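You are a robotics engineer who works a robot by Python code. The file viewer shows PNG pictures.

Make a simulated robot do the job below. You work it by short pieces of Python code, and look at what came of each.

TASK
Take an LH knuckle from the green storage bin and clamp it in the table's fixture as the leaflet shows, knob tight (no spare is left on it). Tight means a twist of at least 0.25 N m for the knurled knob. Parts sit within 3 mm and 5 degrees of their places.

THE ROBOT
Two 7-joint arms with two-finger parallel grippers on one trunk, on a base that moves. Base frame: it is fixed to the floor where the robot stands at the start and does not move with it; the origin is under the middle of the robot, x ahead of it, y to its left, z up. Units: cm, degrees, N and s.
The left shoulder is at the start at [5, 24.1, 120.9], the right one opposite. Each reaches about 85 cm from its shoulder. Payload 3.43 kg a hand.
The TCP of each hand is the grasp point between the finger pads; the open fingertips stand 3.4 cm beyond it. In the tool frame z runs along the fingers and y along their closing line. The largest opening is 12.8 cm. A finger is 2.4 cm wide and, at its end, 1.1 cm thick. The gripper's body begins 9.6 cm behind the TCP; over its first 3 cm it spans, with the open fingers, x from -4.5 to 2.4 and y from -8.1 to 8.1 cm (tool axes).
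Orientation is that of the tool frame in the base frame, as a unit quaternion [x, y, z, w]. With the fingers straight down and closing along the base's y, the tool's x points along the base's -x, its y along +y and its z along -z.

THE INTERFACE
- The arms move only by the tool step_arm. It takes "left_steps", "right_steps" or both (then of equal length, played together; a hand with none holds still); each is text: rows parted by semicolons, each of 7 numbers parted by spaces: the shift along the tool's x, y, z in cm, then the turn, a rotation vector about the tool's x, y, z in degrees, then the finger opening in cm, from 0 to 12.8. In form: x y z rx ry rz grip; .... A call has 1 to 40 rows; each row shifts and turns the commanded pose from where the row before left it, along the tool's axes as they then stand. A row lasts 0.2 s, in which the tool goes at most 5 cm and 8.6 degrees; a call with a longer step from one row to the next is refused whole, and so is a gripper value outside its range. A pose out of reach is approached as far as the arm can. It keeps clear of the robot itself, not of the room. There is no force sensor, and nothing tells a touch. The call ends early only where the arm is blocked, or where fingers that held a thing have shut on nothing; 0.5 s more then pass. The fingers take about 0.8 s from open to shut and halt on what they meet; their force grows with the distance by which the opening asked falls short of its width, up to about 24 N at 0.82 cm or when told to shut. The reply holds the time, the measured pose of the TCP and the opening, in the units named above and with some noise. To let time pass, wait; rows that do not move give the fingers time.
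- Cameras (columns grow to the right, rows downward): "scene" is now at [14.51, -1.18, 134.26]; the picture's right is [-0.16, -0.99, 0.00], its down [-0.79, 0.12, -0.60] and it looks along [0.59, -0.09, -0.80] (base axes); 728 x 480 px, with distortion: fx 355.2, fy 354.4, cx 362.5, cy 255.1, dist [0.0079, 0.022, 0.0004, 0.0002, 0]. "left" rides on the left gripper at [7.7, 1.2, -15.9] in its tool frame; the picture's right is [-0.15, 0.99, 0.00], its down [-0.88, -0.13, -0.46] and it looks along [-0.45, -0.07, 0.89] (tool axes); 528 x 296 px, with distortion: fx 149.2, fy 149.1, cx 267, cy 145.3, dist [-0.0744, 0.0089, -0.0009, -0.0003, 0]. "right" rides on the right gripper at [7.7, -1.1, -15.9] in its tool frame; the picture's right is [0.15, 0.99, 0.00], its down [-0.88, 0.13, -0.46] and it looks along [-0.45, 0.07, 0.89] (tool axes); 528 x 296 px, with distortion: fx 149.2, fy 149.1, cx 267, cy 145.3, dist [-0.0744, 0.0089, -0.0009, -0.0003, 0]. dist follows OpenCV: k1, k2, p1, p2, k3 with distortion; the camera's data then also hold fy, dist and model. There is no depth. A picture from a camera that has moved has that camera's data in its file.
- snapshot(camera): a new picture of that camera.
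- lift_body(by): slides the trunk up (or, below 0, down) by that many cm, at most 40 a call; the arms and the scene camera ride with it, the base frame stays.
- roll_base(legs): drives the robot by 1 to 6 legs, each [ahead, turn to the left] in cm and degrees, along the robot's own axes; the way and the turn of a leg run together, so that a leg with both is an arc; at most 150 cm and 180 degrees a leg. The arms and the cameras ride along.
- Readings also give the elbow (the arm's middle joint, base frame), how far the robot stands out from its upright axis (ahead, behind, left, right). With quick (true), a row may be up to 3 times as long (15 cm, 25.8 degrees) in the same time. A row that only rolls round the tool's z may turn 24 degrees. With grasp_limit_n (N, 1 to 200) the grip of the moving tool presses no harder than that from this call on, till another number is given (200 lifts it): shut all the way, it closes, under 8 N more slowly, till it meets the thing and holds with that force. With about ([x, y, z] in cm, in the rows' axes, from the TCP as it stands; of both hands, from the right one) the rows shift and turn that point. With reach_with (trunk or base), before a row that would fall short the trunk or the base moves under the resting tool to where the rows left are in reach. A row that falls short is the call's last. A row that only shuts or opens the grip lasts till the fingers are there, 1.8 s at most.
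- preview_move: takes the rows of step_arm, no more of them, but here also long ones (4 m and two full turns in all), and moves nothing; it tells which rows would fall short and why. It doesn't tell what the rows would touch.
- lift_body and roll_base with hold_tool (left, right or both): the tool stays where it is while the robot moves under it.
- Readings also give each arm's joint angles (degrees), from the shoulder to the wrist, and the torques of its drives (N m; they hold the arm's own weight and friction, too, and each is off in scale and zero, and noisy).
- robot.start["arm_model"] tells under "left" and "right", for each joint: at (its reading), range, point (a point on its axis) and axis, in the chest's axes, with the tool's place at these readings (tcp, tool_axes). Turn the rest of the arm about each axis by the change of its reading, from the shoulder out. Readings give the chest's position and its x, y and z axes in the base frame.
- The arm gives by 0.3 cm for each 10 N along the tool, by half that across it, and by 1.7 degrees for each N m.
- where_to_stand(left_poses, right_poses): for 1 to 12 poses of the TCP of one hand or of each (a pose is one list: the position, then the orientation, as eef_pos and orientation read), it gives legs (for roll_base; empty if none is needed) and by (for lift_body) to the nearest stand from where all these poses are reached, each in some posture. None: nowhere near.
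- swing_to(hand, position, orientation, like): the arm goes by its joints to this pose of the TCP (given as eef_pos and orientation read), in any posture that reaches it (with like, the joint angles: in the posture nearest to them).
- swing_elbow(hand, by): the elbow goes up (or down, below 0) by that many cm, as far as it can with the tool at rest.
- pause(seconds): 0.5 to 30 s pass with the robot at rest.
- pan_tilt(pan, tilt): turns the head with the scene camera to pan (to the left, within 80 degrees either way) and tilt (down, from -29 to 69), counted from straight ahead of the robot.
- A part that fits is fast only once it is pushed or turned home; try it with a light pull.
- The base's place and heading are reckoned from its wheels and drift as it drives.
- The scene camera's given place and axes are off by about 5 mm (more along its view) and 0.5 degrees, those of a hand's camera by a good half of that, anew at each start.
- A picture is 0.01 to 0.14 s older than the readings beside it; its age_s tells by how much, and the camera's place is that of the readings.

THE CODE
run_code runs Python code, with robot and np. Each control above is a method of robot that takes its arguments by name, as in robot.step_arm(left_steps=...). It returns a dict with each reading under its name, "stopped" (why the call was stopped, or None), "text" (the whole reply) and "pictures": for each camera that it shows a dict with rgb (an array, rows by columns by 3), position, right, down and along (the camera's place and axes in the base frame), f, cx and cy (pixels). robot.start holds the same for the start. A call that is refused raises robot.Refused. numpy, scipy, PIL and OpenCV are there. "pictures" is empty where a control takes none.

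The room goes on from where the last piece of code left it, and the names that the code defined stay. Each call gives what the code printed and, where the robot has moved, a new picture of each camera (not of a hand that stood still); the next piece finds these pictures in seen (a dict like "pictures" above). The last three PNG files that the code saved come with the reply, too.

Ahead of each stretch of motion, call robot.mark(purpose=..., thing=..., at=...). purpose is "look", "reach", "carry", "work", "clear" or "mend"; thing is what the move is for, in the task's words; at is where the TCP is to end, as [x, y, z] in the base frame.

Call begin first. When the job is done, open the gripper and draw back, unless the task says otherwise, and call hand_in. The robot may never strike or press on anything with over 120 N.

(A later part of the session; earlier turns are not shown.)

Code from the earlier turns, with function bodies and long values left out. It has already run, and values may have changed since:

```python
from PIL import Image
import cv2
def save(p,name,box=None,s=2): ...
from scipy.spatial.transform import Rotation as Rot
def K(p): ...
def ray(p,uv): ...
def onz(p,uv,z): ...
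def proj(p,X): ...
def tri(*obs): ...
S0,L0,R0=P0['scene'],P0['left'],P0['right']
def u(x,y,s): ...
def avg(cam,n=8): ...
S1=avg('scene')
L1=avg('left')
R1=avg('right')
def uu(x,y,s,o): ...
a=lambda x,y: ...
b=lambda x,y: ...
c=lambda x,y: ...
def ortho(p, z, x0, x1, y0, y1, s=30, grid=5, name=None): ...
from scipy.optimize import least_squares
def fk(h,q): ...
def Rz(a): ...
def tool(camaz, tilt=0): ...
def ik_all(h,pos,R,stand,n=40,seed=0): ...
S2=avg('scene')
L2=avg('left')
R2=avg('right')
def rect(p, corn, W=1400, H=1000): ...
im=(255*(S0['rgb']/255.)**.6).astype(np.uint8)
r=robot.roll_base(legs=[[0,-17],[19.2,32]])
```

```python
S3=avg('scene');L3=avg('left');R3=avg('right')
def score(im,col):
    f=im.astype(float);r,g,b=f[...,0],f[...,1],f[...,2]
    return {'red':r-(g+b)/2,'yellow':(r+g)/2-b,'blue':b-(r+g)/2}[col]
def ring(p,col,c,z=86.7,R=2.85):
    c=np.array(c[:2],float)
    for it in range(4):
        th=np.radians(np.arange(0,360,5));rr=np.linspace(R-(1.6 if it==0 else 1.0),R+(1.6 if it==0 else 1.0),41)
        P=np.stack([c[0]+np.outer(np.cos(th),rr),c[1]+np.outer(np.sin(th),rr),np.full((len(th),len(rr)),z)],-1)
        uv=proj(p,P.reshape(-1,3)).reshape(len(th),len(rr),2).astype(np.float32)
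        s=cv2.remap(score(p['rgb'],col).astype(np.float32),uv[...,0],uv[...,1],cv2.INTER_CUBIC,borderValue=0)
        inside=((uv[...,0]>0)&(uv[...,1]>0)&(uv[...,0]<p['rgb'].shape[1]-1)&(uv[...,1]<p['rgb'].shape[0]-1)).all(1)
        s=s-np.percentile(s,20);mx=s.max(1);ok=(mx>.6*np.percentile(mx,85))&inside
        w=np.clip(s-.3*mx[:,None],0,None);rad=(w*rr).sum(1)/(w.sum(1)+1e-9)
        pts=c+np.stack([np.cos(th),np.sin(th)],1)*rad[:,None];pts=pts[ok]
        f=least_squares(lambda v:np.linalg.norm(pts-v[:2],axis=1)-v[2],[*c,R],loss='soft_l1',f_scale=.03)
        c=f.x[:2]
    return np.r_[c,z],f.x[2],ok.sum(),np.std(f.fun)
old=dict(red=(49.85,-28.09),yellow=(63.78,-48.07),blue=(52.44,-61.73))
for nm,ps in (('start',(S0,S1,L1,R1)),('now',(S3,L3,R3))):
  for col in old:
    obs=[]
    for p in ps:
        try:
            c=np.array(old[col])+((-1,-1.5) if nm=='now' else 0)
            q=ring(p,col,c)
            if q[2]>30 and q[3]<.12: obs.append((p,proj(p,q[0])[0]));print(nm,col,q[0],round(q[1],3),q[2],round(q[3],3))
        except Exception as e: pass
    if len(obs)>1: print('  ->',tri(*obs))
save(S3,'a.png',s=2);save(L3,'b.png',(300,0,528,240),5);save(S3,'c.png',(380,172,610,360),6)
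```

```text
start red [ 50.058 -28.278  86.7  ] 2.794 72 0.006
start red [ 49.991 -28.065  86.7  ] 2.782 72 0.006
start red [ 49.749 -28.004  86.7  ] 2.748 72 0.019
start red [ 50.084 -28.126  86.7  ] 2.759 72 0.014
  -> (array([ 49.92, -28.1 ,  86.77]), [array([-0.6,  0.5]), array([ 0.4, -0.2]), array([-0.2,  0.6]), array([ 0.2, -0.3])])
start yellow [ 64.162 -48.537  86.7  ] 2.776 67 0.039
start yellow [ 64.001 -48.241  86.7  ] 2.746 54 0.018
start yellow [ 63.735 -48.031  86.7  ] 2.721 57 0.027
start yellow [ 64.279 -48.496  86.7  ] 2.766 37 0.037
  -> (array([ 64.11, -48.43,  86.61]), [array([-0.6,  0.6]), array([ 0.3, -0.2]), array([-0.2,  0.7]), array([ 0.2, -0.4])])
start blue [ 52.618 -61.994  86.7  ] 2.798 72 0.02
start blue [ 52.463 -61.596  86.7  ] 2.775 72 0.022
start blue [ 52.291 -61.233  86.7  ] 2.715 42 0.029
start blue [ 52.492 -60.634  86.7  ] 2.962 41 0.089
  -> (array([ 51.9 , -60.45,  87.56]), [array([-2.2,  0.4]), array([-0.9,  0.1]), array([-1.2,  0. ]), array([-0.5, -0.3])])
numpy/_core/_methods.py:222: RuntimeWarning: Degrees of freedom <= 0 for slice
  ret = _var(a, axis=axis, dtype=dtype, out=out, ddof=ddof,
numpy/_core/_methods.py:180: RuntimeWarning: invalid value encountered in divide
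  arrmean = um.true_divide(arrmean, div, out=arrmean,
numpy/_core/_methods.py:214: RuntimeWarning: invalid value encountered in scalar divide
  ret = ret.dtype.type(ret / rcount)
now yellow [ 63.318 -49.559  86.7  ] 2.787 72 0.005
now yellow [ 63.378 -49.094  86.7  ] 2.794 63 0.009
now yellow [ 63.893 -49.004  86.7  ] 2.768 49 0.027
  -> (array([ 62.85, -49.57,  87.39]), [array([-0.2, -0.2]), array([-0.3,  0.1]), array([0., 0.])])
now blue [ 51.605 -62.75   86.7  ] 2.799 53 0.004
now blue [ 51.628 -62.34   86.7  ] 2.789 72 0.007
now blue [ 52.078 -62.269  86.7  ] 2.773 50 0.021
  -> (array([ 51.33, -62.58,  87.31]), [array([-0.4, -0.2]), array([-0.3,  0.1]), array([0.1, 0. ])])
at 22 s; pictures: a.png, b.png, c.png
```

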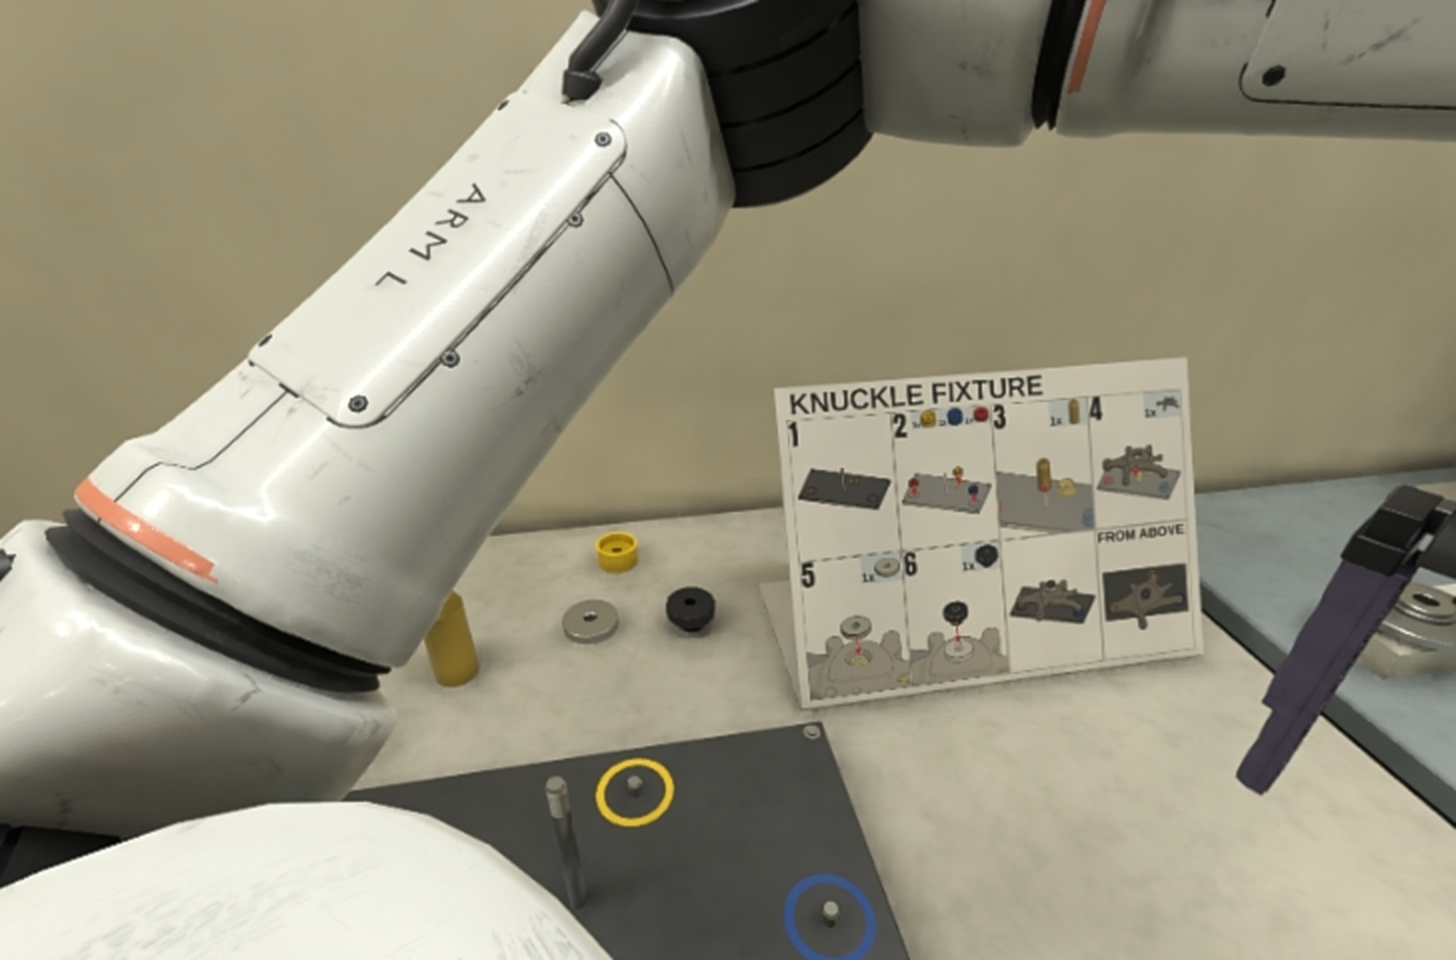

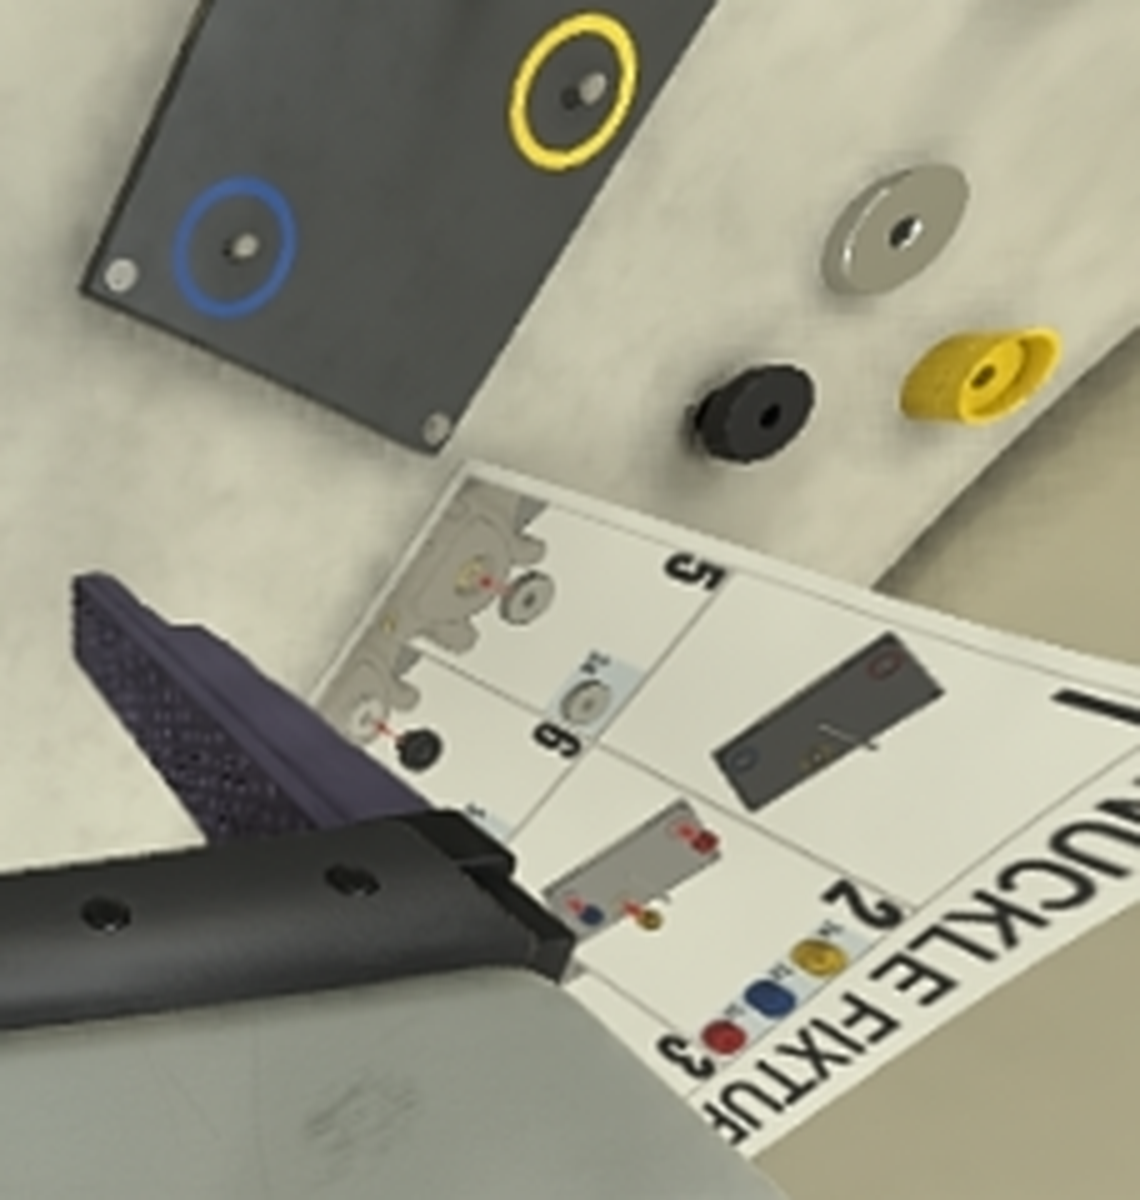

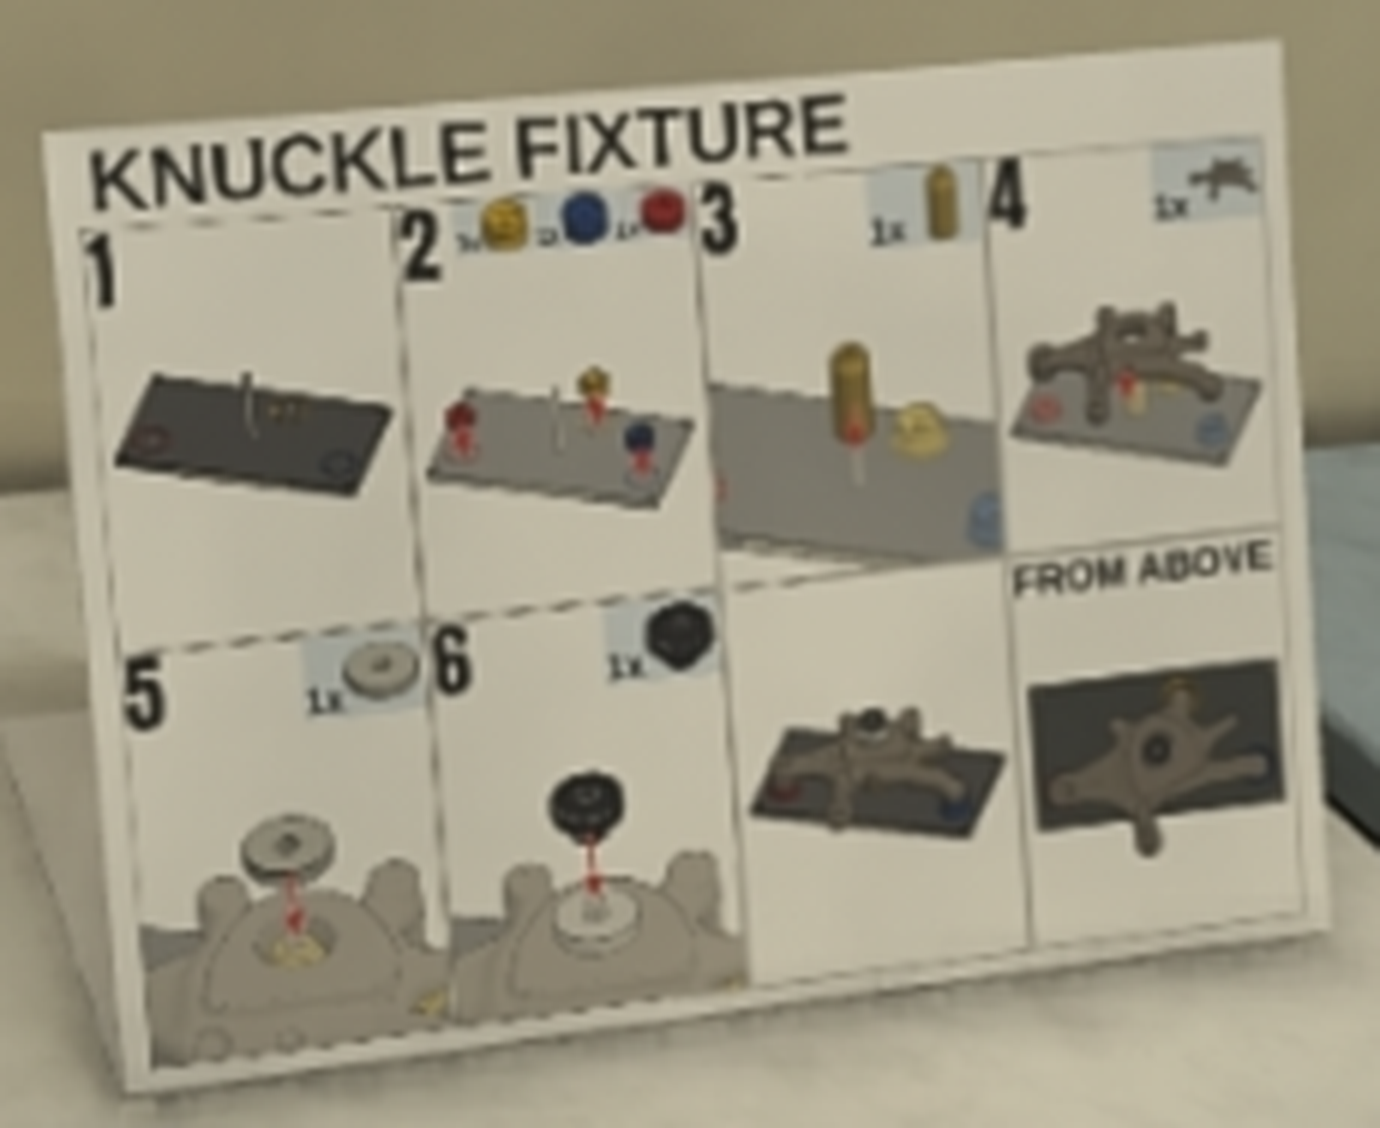

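```python
from scipy.spatial.transform import Slerp
from scipy.interpolate import PchipInterpolator
def state(n=3):
    rs=[robot.snapshot(camera='left') for i in range(n)];o=dict(rs[-1])
    for h in('left','right'):
        o[h]=(np.mean([r[h+'_eef_pos'] for r in rs],0),Rot.from_quat([r[h+'_orientation'] for r in rs]).mean().as_matrix(),float(np.mean([r[h+'_width'] for r in rs])))
        o[h+'_tq']=np.mean([r[h+'_joint torques'] for r in rs],0);o[h+'_q']=np.mean([r[h+'_joint angles'] for r in rs],0)
    return o
def path(start,wps,v=4.0,w=7.5,n=None,ease=True):
    # smooth path through waypoints (pos,R,grip) -> list of poses
    W=[start]+list(wps);P=np.array([x[0] for x in W],float);Rs=Rot.from_matrix([x[1] for x in W]);G=np.array([x[2] for x in W],float)
    d=[max(np.linalg.norm(P[i+1]-P[i])/v,np.degrees((Rs[i].inv()*Rs[i+1]).magnitude())/w,1e-3) for i in range(len(W)-1)]
    s=np.r_[0,np.cumsum(d)];fp=PchipInterpolator(s,P);fr=Slerp(s,Rs)
    ss=np.linspace(0,s[-1],400);pp=fp(ss);rr=fr(np.clip(ss,0,s[-1]))
    c=np.r_[0,np.cumsum(np.maximum(np.linalg.norm(np.diff(pp,axis=0),axis=1)/v,np.degrees((rr[:-1].inv()*rr[1:]).magnitude())/w)+1e-9)]
    N=n or max(1,int(np.ceil(c[-1]+(2 if ease and c[-1]>1 else 0))))
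    wt=np.ones(N)
    if ease and N>=4: wt[0]=wt[-1]=.35;wt[1]=wt[-2]=.7
    t=np.clip(np.interp(np.cumsum(wt)/wt.sum()*c[-1],c,ss),0,s[-1])
    return [(fp(x),fr([x]).as_matrix()[0],float(np.interp(x,s,G))) for x in t]
def rows(start,poses):
    p,R=start[0],start[1];out=[]
    for q,Q,g in poses:
        out.append(' '.join('%.4f'%x for x in np.r_[R.T@(q-p),np.degrees(Rot.from_matrix(R.T@Q).as_rotvec()),np.clip(g,0,12.8)]));p,R=q,Q
    return out
GR={'left':12.8,'right':12.8}
def brief(r,h):
    print(h,'pos',r[h+'_eef_pos'],'w',r[h+'_width'],'q',r[h+'_joint angles'],'elb',r[h+'_elbow'],'tq',r[h+'_joint torques'],'chest',r['chest position'],'stopped:',r['stopped'])
def go(h,wps,preview=False,v=4.0,w=7.5,n=None,ease=True,**kw):
    st=state()[h];st=(st[0],st[1],GR[h]);rw=rows(st,path(st,wps,v,w,n,ease))
    if preview:
        print(len(rw),'rows');r=robot.preview_move(**{h+'_steps':';'.join(rw[:40])});print(r['text']);return r
    for i in range(0,len(rw),40):
        r=robot.step_arm(**{h+'_steps':';'.join(rw[i:i+40])},**kw)
        if r['stopped']: break
    GR[h]=wps[-1][2];brief(r,h);return r
print('TL',tri((S3,u(774,388,2)),(L3,uu(1140,665,5,(300,0)))),onz(S3,u(774,388,2),111),'BL',onz(S3,u(803,708,2),85),'back',onz(S3,u(770,508,2),85),onz(L3,uu(1100,365,5,(300,0)),85))
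Rred=tool(-65,50)
wp=[(np.array([60,-56,115.]),tool(200,0),11),(np.array([84,-51,106.]),tool(270,30),9),(np.array([94.5,-61,97.]),Rred,8.5)]
go('left',wp,preview=True);
```

```text
TL (array([ 83.98, -64.13, 109.73]), [array([ 1., 13.]), array([29.6,  5.9])]) [ 86.829 -64.417 111.   ] BL [ 71.517 -65.377  85.   ] back [106.308 -68.403  85.   ] [105.676 -43.168  85.   ]
Traceback (most recent call last):
  File "code15", line 41, in <module>
    go('left',wp,preview=True);
    ~~^^^^^^^^^^^^^^^^^^^^^^^^
  File "code15", line 31, in go
    st=state()[h];st=(st[0],st[1],GR[h]);rw=rows(st,path(st,wps,v,w,n,ease))
       ~~~~~^^
  File "code15", line 7, in state
    o[h]=(np.mean([r[h+'_eef_pos'] for r in rs],0),Rot.from_quat([r[h+'_orientation'] for r in rs]).mean().as_matrix(),float(np.mean([r[h+'_width'] for r in rs])))
                   ~^^^^^^^^^^^^^^
KeyError: 'left_eef_pos'
at 22 s; pictures: none, as the robot has not moved
```

```python
q=robot.snapshot(camera='left');print(q.keys(),q['text'])
q=robot.preview_move(left_steps='0 0 0 0 0 0 12.8');print(q.keys(),q['text'])
print([x for x in dir(robot) if not x.startswith('_')])
```

```text
dict_keys(['stopped', 'text', 'taken', 'pictures']) taken
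dict_keys(['stopped', 'text', 'every row is in reach', 'pictures']) every row is in reach
['Refused', 'start']
at 22 s; pictures: scene
```

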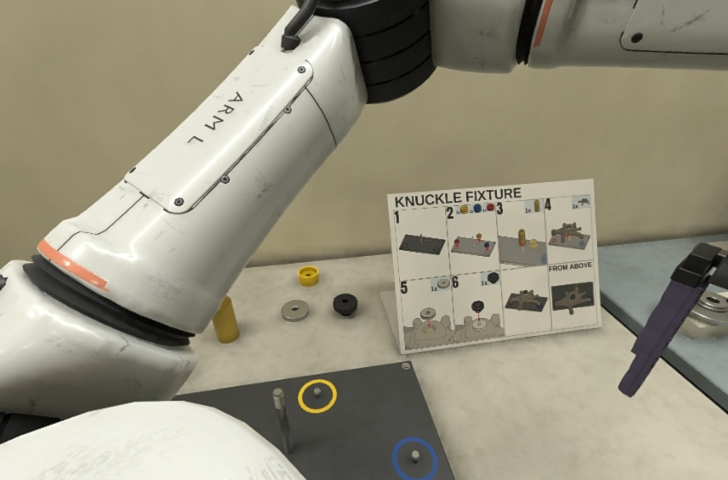

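```python
LAST=r
def camR(p):
    M=np.stack([p['right'],p['down'],p['along']],1);U,_,V=np.linalg.svd(M);return U@V
TC={}
for h,prs in (('left',((robot.start,L1),(r,L3))),('right',((robot.start,R1),(r,R3)))):
    ts=[];Rs=[]
    for rr,p in prs:
        R=Rot.from_quat(rr[h+'_orientation']).as_matrix();ts.append(R.T@(p['position']-np.array(rr[h+'_eef_pos'])));Rs.append(R.T@camR(p))
    print(ts,Rs[0].round(4),Rs[1].round(4));TC[h]=(np.mean(ts,0),Rot.from_matrix(Rs).mean().as_matrix())
def toolpose(h,p):
    R=camR(p)@TC[h][1].T;return p['position']-R@TC[h][0],R
def pose(h): return toolpose(h,avg(h,4))
def go(h,wps,preview=False,v=4.0,w=7.5,n=None,ease=True,**kw):
    global LAST
    st=(*pose(h),GR[h]);rw=rows(st,path(st,wps,v,w,n,ease))
    if preview:
        print(len(rw),'rows');r=robot.preview_move(**{h+'_steps':';'.join(rw[:40])});print(r['text']);return r
    for i in range(0,len(rw),40):
        r=robot.step_arm(**{h+'_steps':';'.join(rw[i:i+40])},**kw)
        if r['stopped']: break
    GR[h]=wps[-1][2];LAST=r;brief(r,h);return r
print([robot.snapshot(camera='left')['pictures']['left']['position'] for i in range(4)])
go('left',wp,preview=True);
go('left',wp+[(np.array([98.5,-73.6,87.6]),Rred,8.5)],preview=True,v=5,w=8.5);
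```

```text
[array([  7.706,   1.157, -15.723]), array([  7.702,   1.025, -15.93 ])] [[-0.147 -0.881 -0.45 ]
 [ 0.989 -0.13  -0.068]
 [ 0.002 -0.455  0.89 ]] [[-0.147 -0.881 -0.45 ]
 [ 0.989 -0.131 -0.068]
 [ 0.001 -0.456  0.89 ]]
[array([  7.57 ,  -1.092, -15.958]), array([  7.822,  -1.251, -15.821])] [[ 0.147 -0.881 -0.45 ]
 [ 0.989  0.131  0.068]
 [-0.001 -0.455  0.89 ]] [[ 0.148 -0.88  -0.451]
 [ 0.989  0.131  0.069]
 [-0.002 -0.457  0.89 ]]
[array([ 35.27, -74.9 , 129.4 ]), array([ 35.27, -74.9 , 129.4 ]), array([ 35.27, -74.9 , 129.4 ]), array([ 35.27, -74.9 , 129.4 ])]
28 rows
every row is in reach
28 rows
every row is in reach
at 22 s; pictures: scene
```

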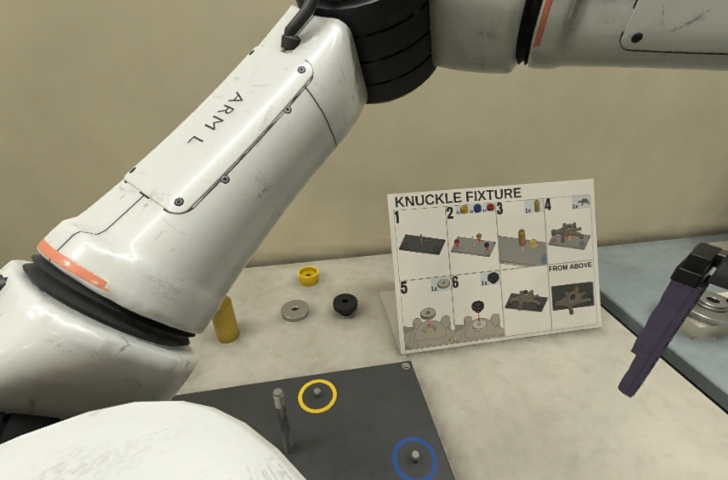

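```python
TC['left']=(np.array([7.70,1.145,-15.88]),TC['left'][1]);TC['right']=(np.array([7.70,-1.145,-15.88]),TC['right'][1])
def pose(h): return toolpose(h,robot.snapshot(camera=h)['pictures'][h])
robot.mark(purpose="reach",thing="red support (leaflet step 2)",at=[98.5,-73.6,87.6])
go('left',wp)
L4=avg('left');S4=avg('scene');print(pose('left'))
save(L4,'a.png',s=3)
```

```text
left pos [94.64, -60.86, 96.65] w 8.6 q [108.2, 84.9, -127.4, 73.9, 130.1, -27.4, 137.8] elb [65.69, -25.16, 121.15] tq [7.69, -6.3, 5.02, -0.99, 0.39, 0.82, 0.02] chest [13.86, -45.36, 120.72] stopped: None
(array([ 94.587, -61.011,  96.745]), array([[ 0.274, -0.907,  0.32 ],
       [-0.581, -0.421, -0.697],
       [ 0.767,  0.005, -0.642]]))
at 28 s; pictures: scene, left, a.png
```

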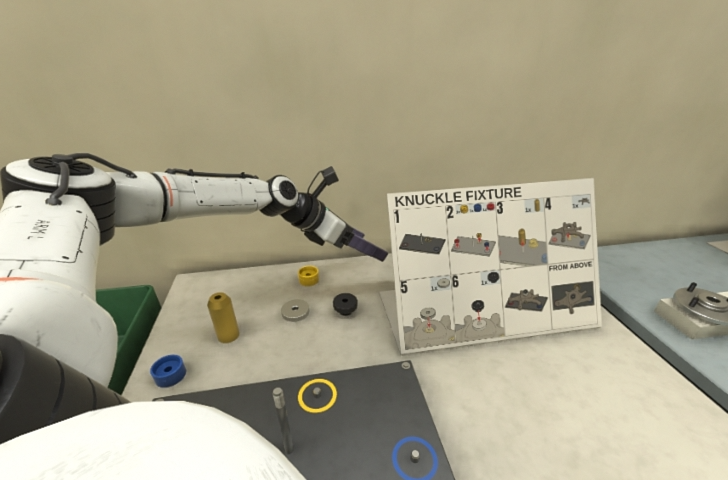

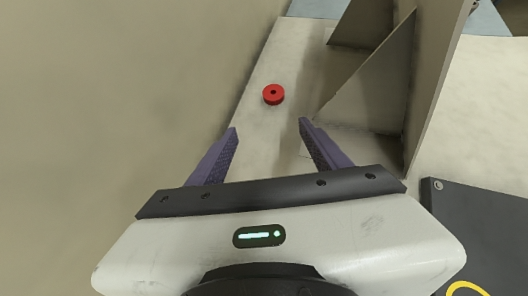

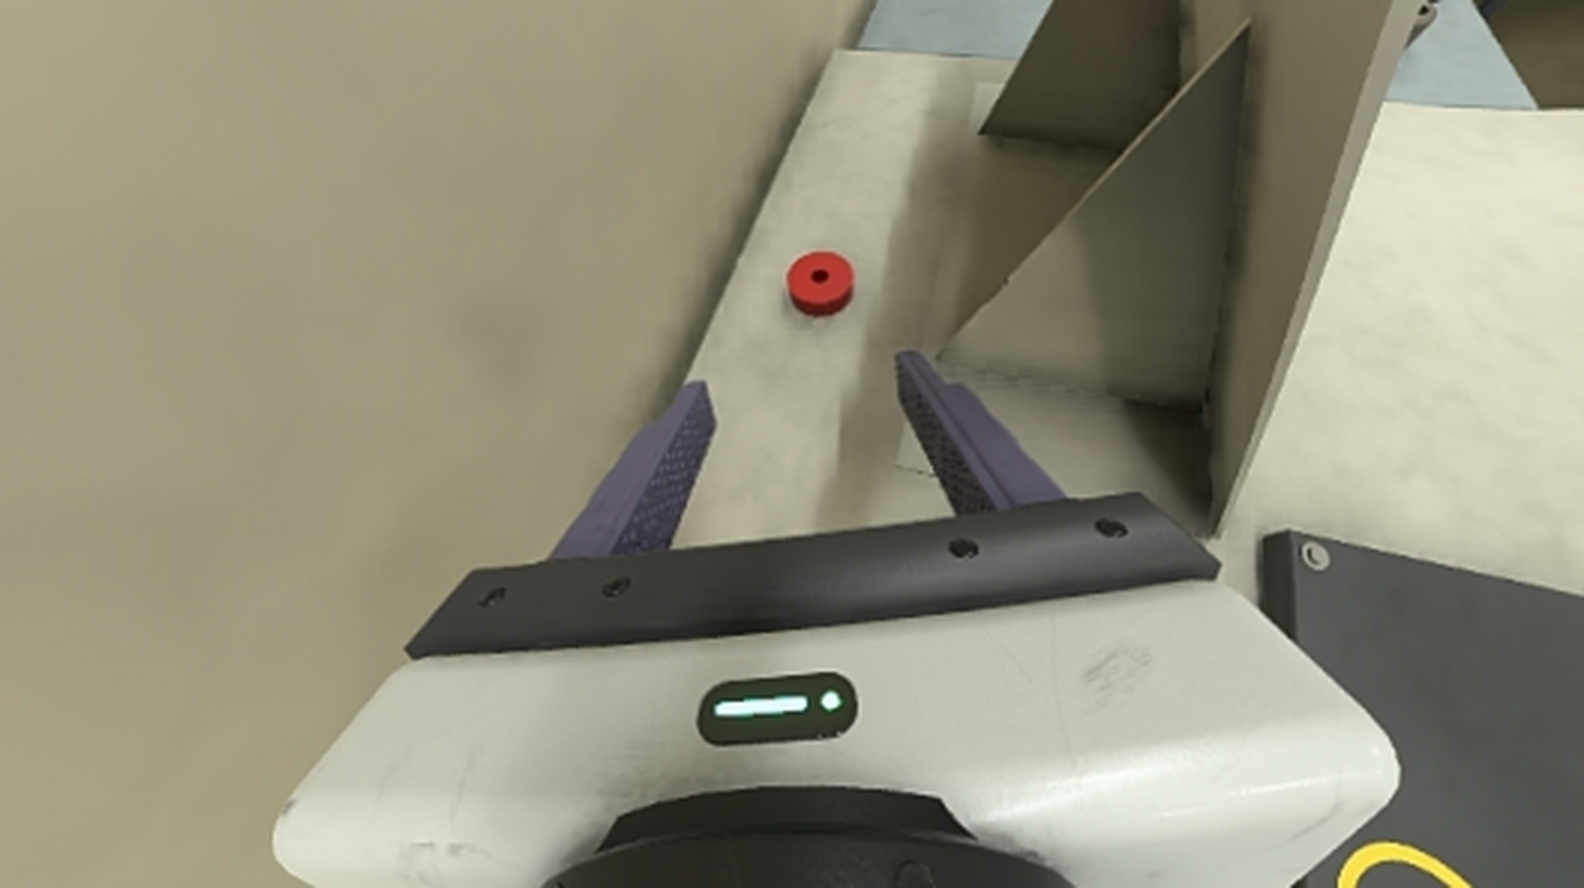

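```python
from scipy.spatial import ConvexHull
def contour(sc,seed,level,half=30,up=6):
    x0=max(0,int(seed[0]-half));y0=max(0,int(seed[1]-half));s=sc[y0:int(seed[1]+half),x0:int(seed[0]+half)].astype(np.float32)
    s=cv2.resize(s,None,fx=up,fy=up,interpolation=cv2.INTER_CUBIC)
    cs,_=cv2.findContours((s>level).astype(np.uint8),cv2.RETR_EXTERNAL,cv2.CHAIN_APPROX_NONE)
    sd=((seed[0]-x0+.5)*up,(seed[1]-y0+.5)*up)
    c=max(cs,key=lambda c:cv2.pointPolygonTest(c,(float(sd[0]),float(sd[1])),True))[:,0].astype(float)
    m=c.mean(0);c=c+.5*(c-m)/np.linalg.norm(c-m,axis=1)[:,None]
    return ((c+.5)/up-.5+[x0,y0])[::3]
TH=np.radians(np.arange(0,360,6))
def circ(c,r,R=np.eye(3)): return np.array(c)+r*(np.outer(np.cos(TH),R[:,0])+np.outer(np.sin(TH),R[:,1]))
def silres(p,pts,c,prof,R=np.eye(3)):
    uv=proj(p,np.vstack([circ(np.array(c)+z*R[:,2],r,R) for r,z in prof]));E=ConvexHull(uv).equations
    return (pts@E[:,:2].T+E[:,2]).max(1)
def show(p,ctr,half,name,curves=(),pts=(),s=None,gamma=1):
    s=s or int(900/(2*half));x0=int(ctr[0]-half);y0=int(ctr[1]-half)
    im=np.array(Image.fromarray((255*(p['rgb']/255.)**gamma).astype(np.uint8)).crop((x0,y0,x0+2*half,y0+2*half)).resize((2*half*s,2*half*s),Image.BICUBIC))
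    cols=[(0,255,0),(0,255,255),(255,0,255),(255,255,255),(255,128,0)]
    for i,c in enumerate(curves):
        q=((proj(p,c)-[x0,y0]+.5)*s-.5).round().astype(int)
        for a in q: cv2.circle(im,(int(a[0]),int(a[1])),1,cols[i%5],-1)
    for a in pts:
        a=((np.array(a)-[x0,y0]+.5)*s-.5).round().astype(int);cv2.circle(im,(int(a[0]),int(a[1])),1,(255,255,0),-1)
    if name: Image.fromarray(im).save(name);print(name,'origin',(x0,y0),'scale',s)
    return im
def colcont(p,col,seed,half=30):
    sc=score(p['rgb'],col);x,y=int(seed[0]),int(seed[1]);w=sc[max(0,y-half):y+half,max(0,x-half):x+half]
    bg=np.median(w);hi=np.median(w[w>(bg+w.max())/2]);return contour(sc,seed,(bg+hi)/2,half)
for p,sd in ((L4,(273,96)),(S0,(584,77)),(S1,(342,186))):
    pts=colcont(p,'red',sd,22);c0=onz(p,sd,86)
    f=least_squares(lambda v:silres(p,pts,[v[0],v[1],85],[(v[2],0),(v[2],v[3])]),[c0[0],c0[1],2.4,2],loss='soft_l1',f_scale=.2);print(f.x,np.std(f.fun))
    if p is L4: v=f.x;show(p,sd,25,'a.png',[circ([v[0],v[1],85],v[2]),circ([v[0],v[1],85+v[3]],v[2]),circ([v[0],v[1],85+v[3]],.6)],pts)
# yellow from 2 cameras
obs=[(S3,colcont(S3,'yellow',(308,277),18)),(L3,colcont(L3,'yellow',(496,76),24))]
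for p,pts in obs+[(S0,colcont(S0,'yellow',(486,90),18)),(S1,colcont(S1,'yellow',(270,215),18))]:
    f=least_squares(lambda v:silres(p,pts,[v[0],v[1],85],[(v[2],0),(v[2],v[3])]),[96,-47,2.4,3],loss='soft_l1',f_scale=.2);print('yel',f.x,np.std(f.fun))
for p,sd in ((S4,(168,372)),(S0,(420,162)),(S1,(232,298))):
    pts=colcont(p,'blue',sd,26);c0=onz(p,sd,86)
    f=least_squares(lambda v:silres(p,pts,[v[0],v[1],85],[(v[2],0),(v[2],v[3])]),[c0[0],c0[1],2.4,3],loss='soft_l1',f_scale=.2);print('blue',f.x,np.std(f.fun))
print('wedge',onz(L4,u(938,360,3),85.2),onz(L4,u(1203,410,3),85.2),'foot',onz(L4,u(896,467,3),85),onz(L4,u(1218,541,3),85),'back',onz(L4,u(760,210,3),85))
```

```text
[100.494 -78.09    2.581   0.59 ] 0.12167193495767185
a.png origin (248, 71) scale 18
[100.874 -74.992   2.318   1.465] 0.3766929478923805
[100.865 -74.882   2.376   1.214] 0.24218285210515209
yel [ 97.253 -47.884   2.382   2.526] 0.325446753158312
yel [ 97.401 -47.398   2.363   2.566] 0.298108060262597
yel [ 97.847 -46.211   2.337   2.575] 0.25361321385172814
yel [ 97.647 -46.01    2.329   2.532] 0.20340901196892217
blue [ 72.01  -23.803   2.438   2.441] 0.279983194833358
blue [ 72.43  -22.468   2.401   2.546] 0.279675711222611
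blue [ 72.346 -22.34    2.392   2.521] 0.27469640559488645
wedge [ 90.031 -73.209  85.2  ] [ 72.427 -74.408  85.2  ] foot [ 90.796 -64.72   85.   ] [ 71.192 -65.827  85.   ] back [108.329 -84.584  85.   ]
at 28 s; pictures: a.png
```

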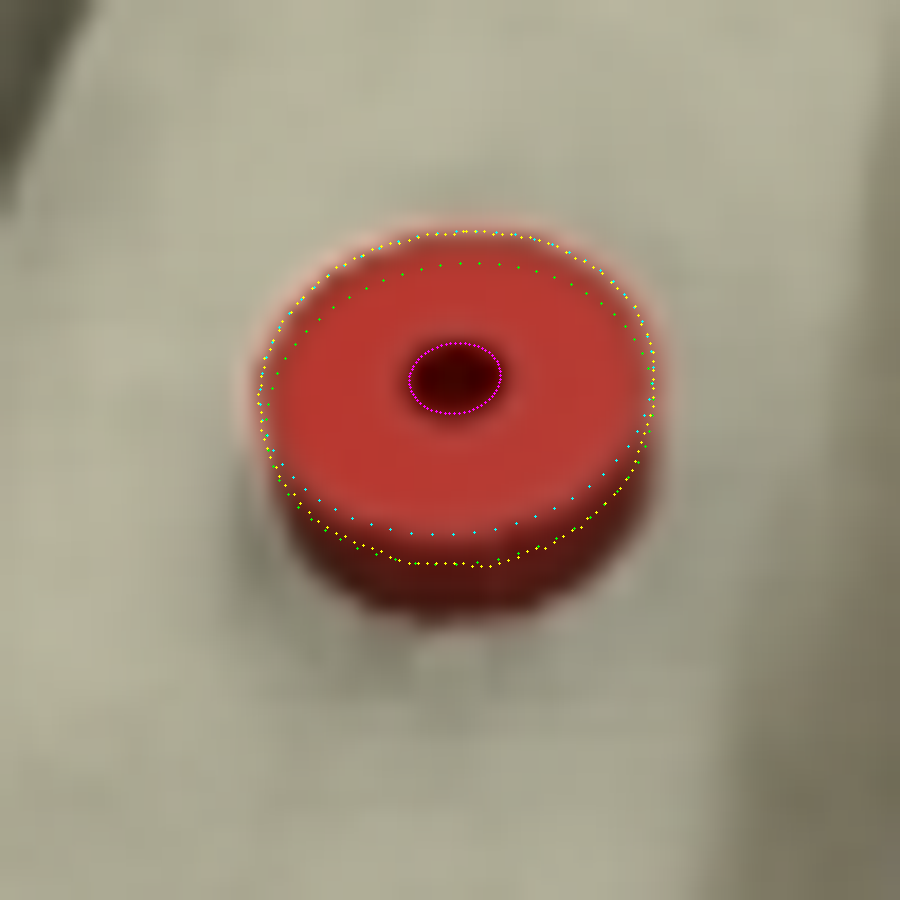

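```python
def chcont(p,ch,seed,half=25,fr=.5):
    sc=-p['rgb'][...,ch].astype(float);x,y=int(seed[0]),int(seed[1]);w=sc[max(0,y-half):y+half,max(0,x-half):x+half]
    bg=np.median(w);hi=np.median(w[w>(bg+w.max())/2]);return contour(sc,seed,bg+(hi-bg)*fr,half)
for p,sd in ((L4,(273,96)),(S0,(584,77)),(S1,(342,186))):
  for zb in (85,85.5):
    pts=chcont(p,2,sd,16);c0=onz(p,sd,86)
    f=least_squares(lambda v:silres(p,pts,[v[0],v[1],zb],[(v[2],0),(v[2],v[3])]),[c0[0],c0[1],2.4,2],loss='soft_l1',f_scale=.2);print(zb,f.x,np.std(f.fun))
    if p is L4 and zb==85: v=f.x;show(p,sd,25,'a.png',[circ([v[0],v[1],85],v[2]),circ([v[0],v[1],85+v[3]],v[2]),circ([v[0],v[1],85+v[3]],.6)],pts)
def fingers(h,p,w):
    P,R=toolpose(h,p);out=[]
    for sg in(-1,1):
        c=[(1.2,sg*w/2,-3),(1.2,sg*w/2,3.4),(-1.2,sg*w/2,3.4),(-1.2,sg*w/2,-3)];c=np.array(c)
        l=np.vstack([np.linspace(c[i],c[i+1],25) for i in range(3)]+[np.linspace(c[1],c[1]+[0,sg*1.1,0],12)]);out.append(P+l@R.T)
    return out
show(L4,(268,140),60,'b.png',fingers('left',L4,8.6),s=10,gamma=.7)
show(S4,(355,230),45,'c.png',fingers('left',L4,8.6),s=12,gamma=.7);
```

```text
85 [100.057 -77.028   2.478   1.747] 0.10705140393038903
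a.png origin (248, 71) scale 18
85.5 [ 99.887 -76.631   2.433   1.716] 0.10705140460681342
85 [100.179 -74.402   2.386   1.668] 0.10898441891643719
85.5 [ 99.31  -73.659   2.362   1.651] 0.10898441916023259
85 [ 99.804 -74.048   2.356   1.602] 0.09423474020655438
85.5 [ 98.972 -73.391   2.333   1.586] 0.0942347396235961
b.png origin (208, 80) scale 10
c.png origin (310, 185) scale 12
at 28 s; pictures: a.png, b.png, c.png
```

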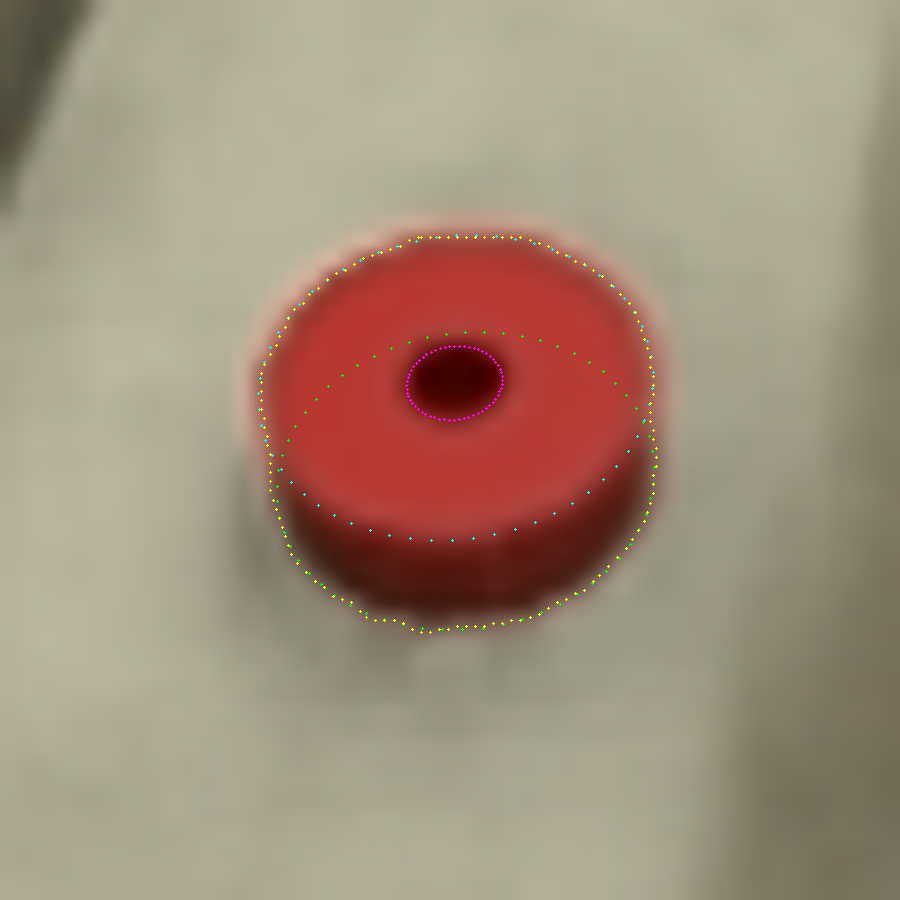

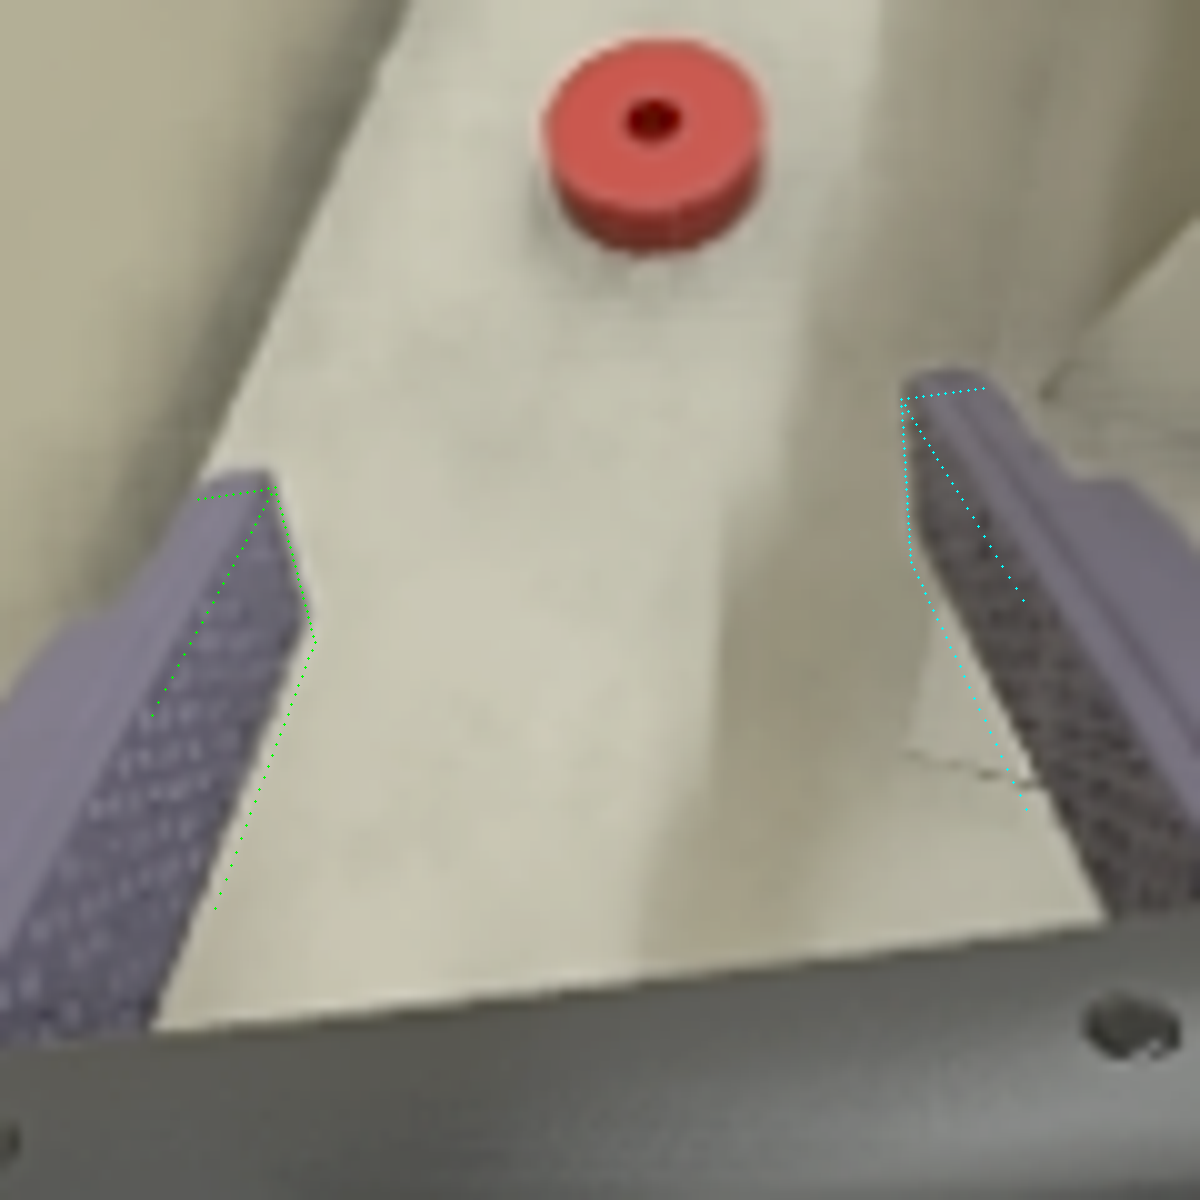

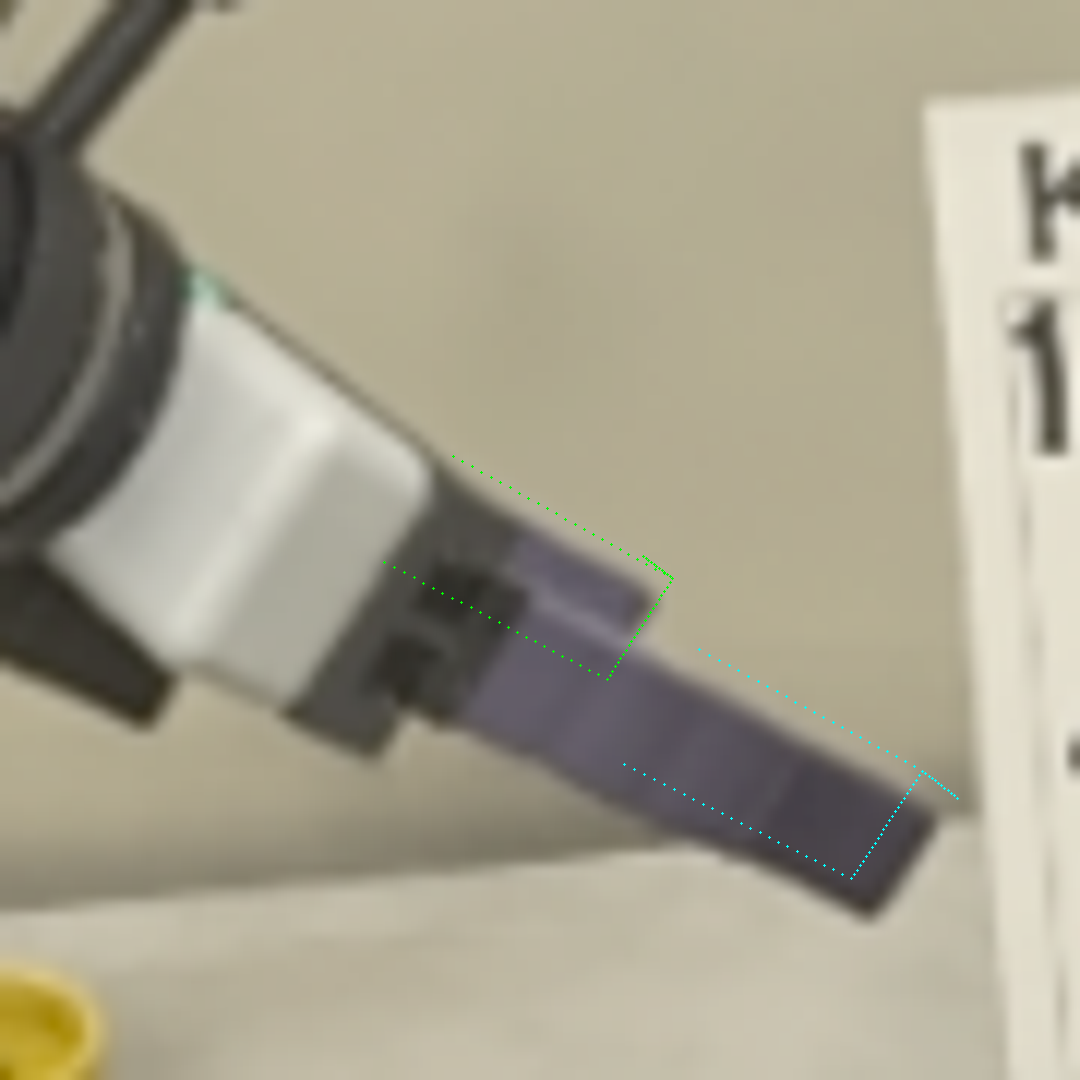

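```python
from scipy.ndimage import map_coordinates,gaussian_filter
def fbox(P,R,w,sg,z0=-6):
    return P+np.array([(x,sg*(w/2+y),z) for x in(-1.2,1.2) for y in(0,1.1) for z in(z0,3.4)])@R.T
def fing_edges(p,P,R,w,sg,shift=(0,0),rng=3.5):
    B=fbox(P,R,w,sg,0.8);uv=proj(p,B)+shift;H=ConvexHull(uv);g=p['rgb'][...,1].astype(float);out=[]
    for (i,j),e in zip(H.simplices,H.equations):
        if i%2==0 and j%2==0: continue
        Ln=np.linalg.norm(uv[i]-uv[j])
        if Ln<4: continue
        for t in np.linspace(.3,.7,3):
            q=uv[i]*(1-t)+uv[j]*t;s=np.arange(-rng,rng,.05);xy=q+np.outer(s,e[:2])
            v=map_coordinates(g,[xy[:,1],xy[:,0]],order=3);d=np.gradient(v);k=d.argmax()
            if 3<k<len(s)-4 and d[k]>.5: out.append(xy[k])
    return np.array(out)
FO=[];ims=[]
for nm,p,h,hp,w,sh in [('L4',L4,'left',L4,8.6,(0,-2)),('L3',L3,'left',L3,12.8,(0,-2)),('R1',R1,'right',R1,12.78,(0,0)),('R3',R3,'right',R3,12.78,(0,0)),('S4',S4,'left',L4,8.6,(-1.5,2)),('S3',S3,'left',L3,12.8,(-1.5,3)),('S1',S1,'right',R1,12.78,(-1.5,3)),('S0',S0,'left',L1,12.8,(-1.5,3))]:
    P,R=toolpose(h,hp)
    for sg in(-1,1):
        c=proj(p,P+R@np.array([0,sg*(w/2+.5),2.4]))[0]
        if not(15<c[0]<p['rgb'].shape[1]-15): continue
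        e=fing_edges(p,P,R,w,sg,sh);FO.append((nm,h,hp,w,sg,e))
        B=fbox(P,R,w,sg,.8);ln=[np.linspace(B[i],B[j],15) for i in range(8) for j in range(i) if bin(i^j).count('1')==1]
        im=show(p,c,26,None,[np.vstack(ln)],e,s=7,gamma=.7);cv2.putText(im,'%d %s'%(len(FO)-1,nm),(5,20),0,.6,(255,255,255),2);ims.append(im)
while len(ims)%4: ims.append(ims[0]*0)
Image.fromarray(np.vstack([np.hstack(ims[i:i+4]) for i in range(0,len(ims),4)])).save('a.png')
```

```text
at 28 s; pictures: a.png
```

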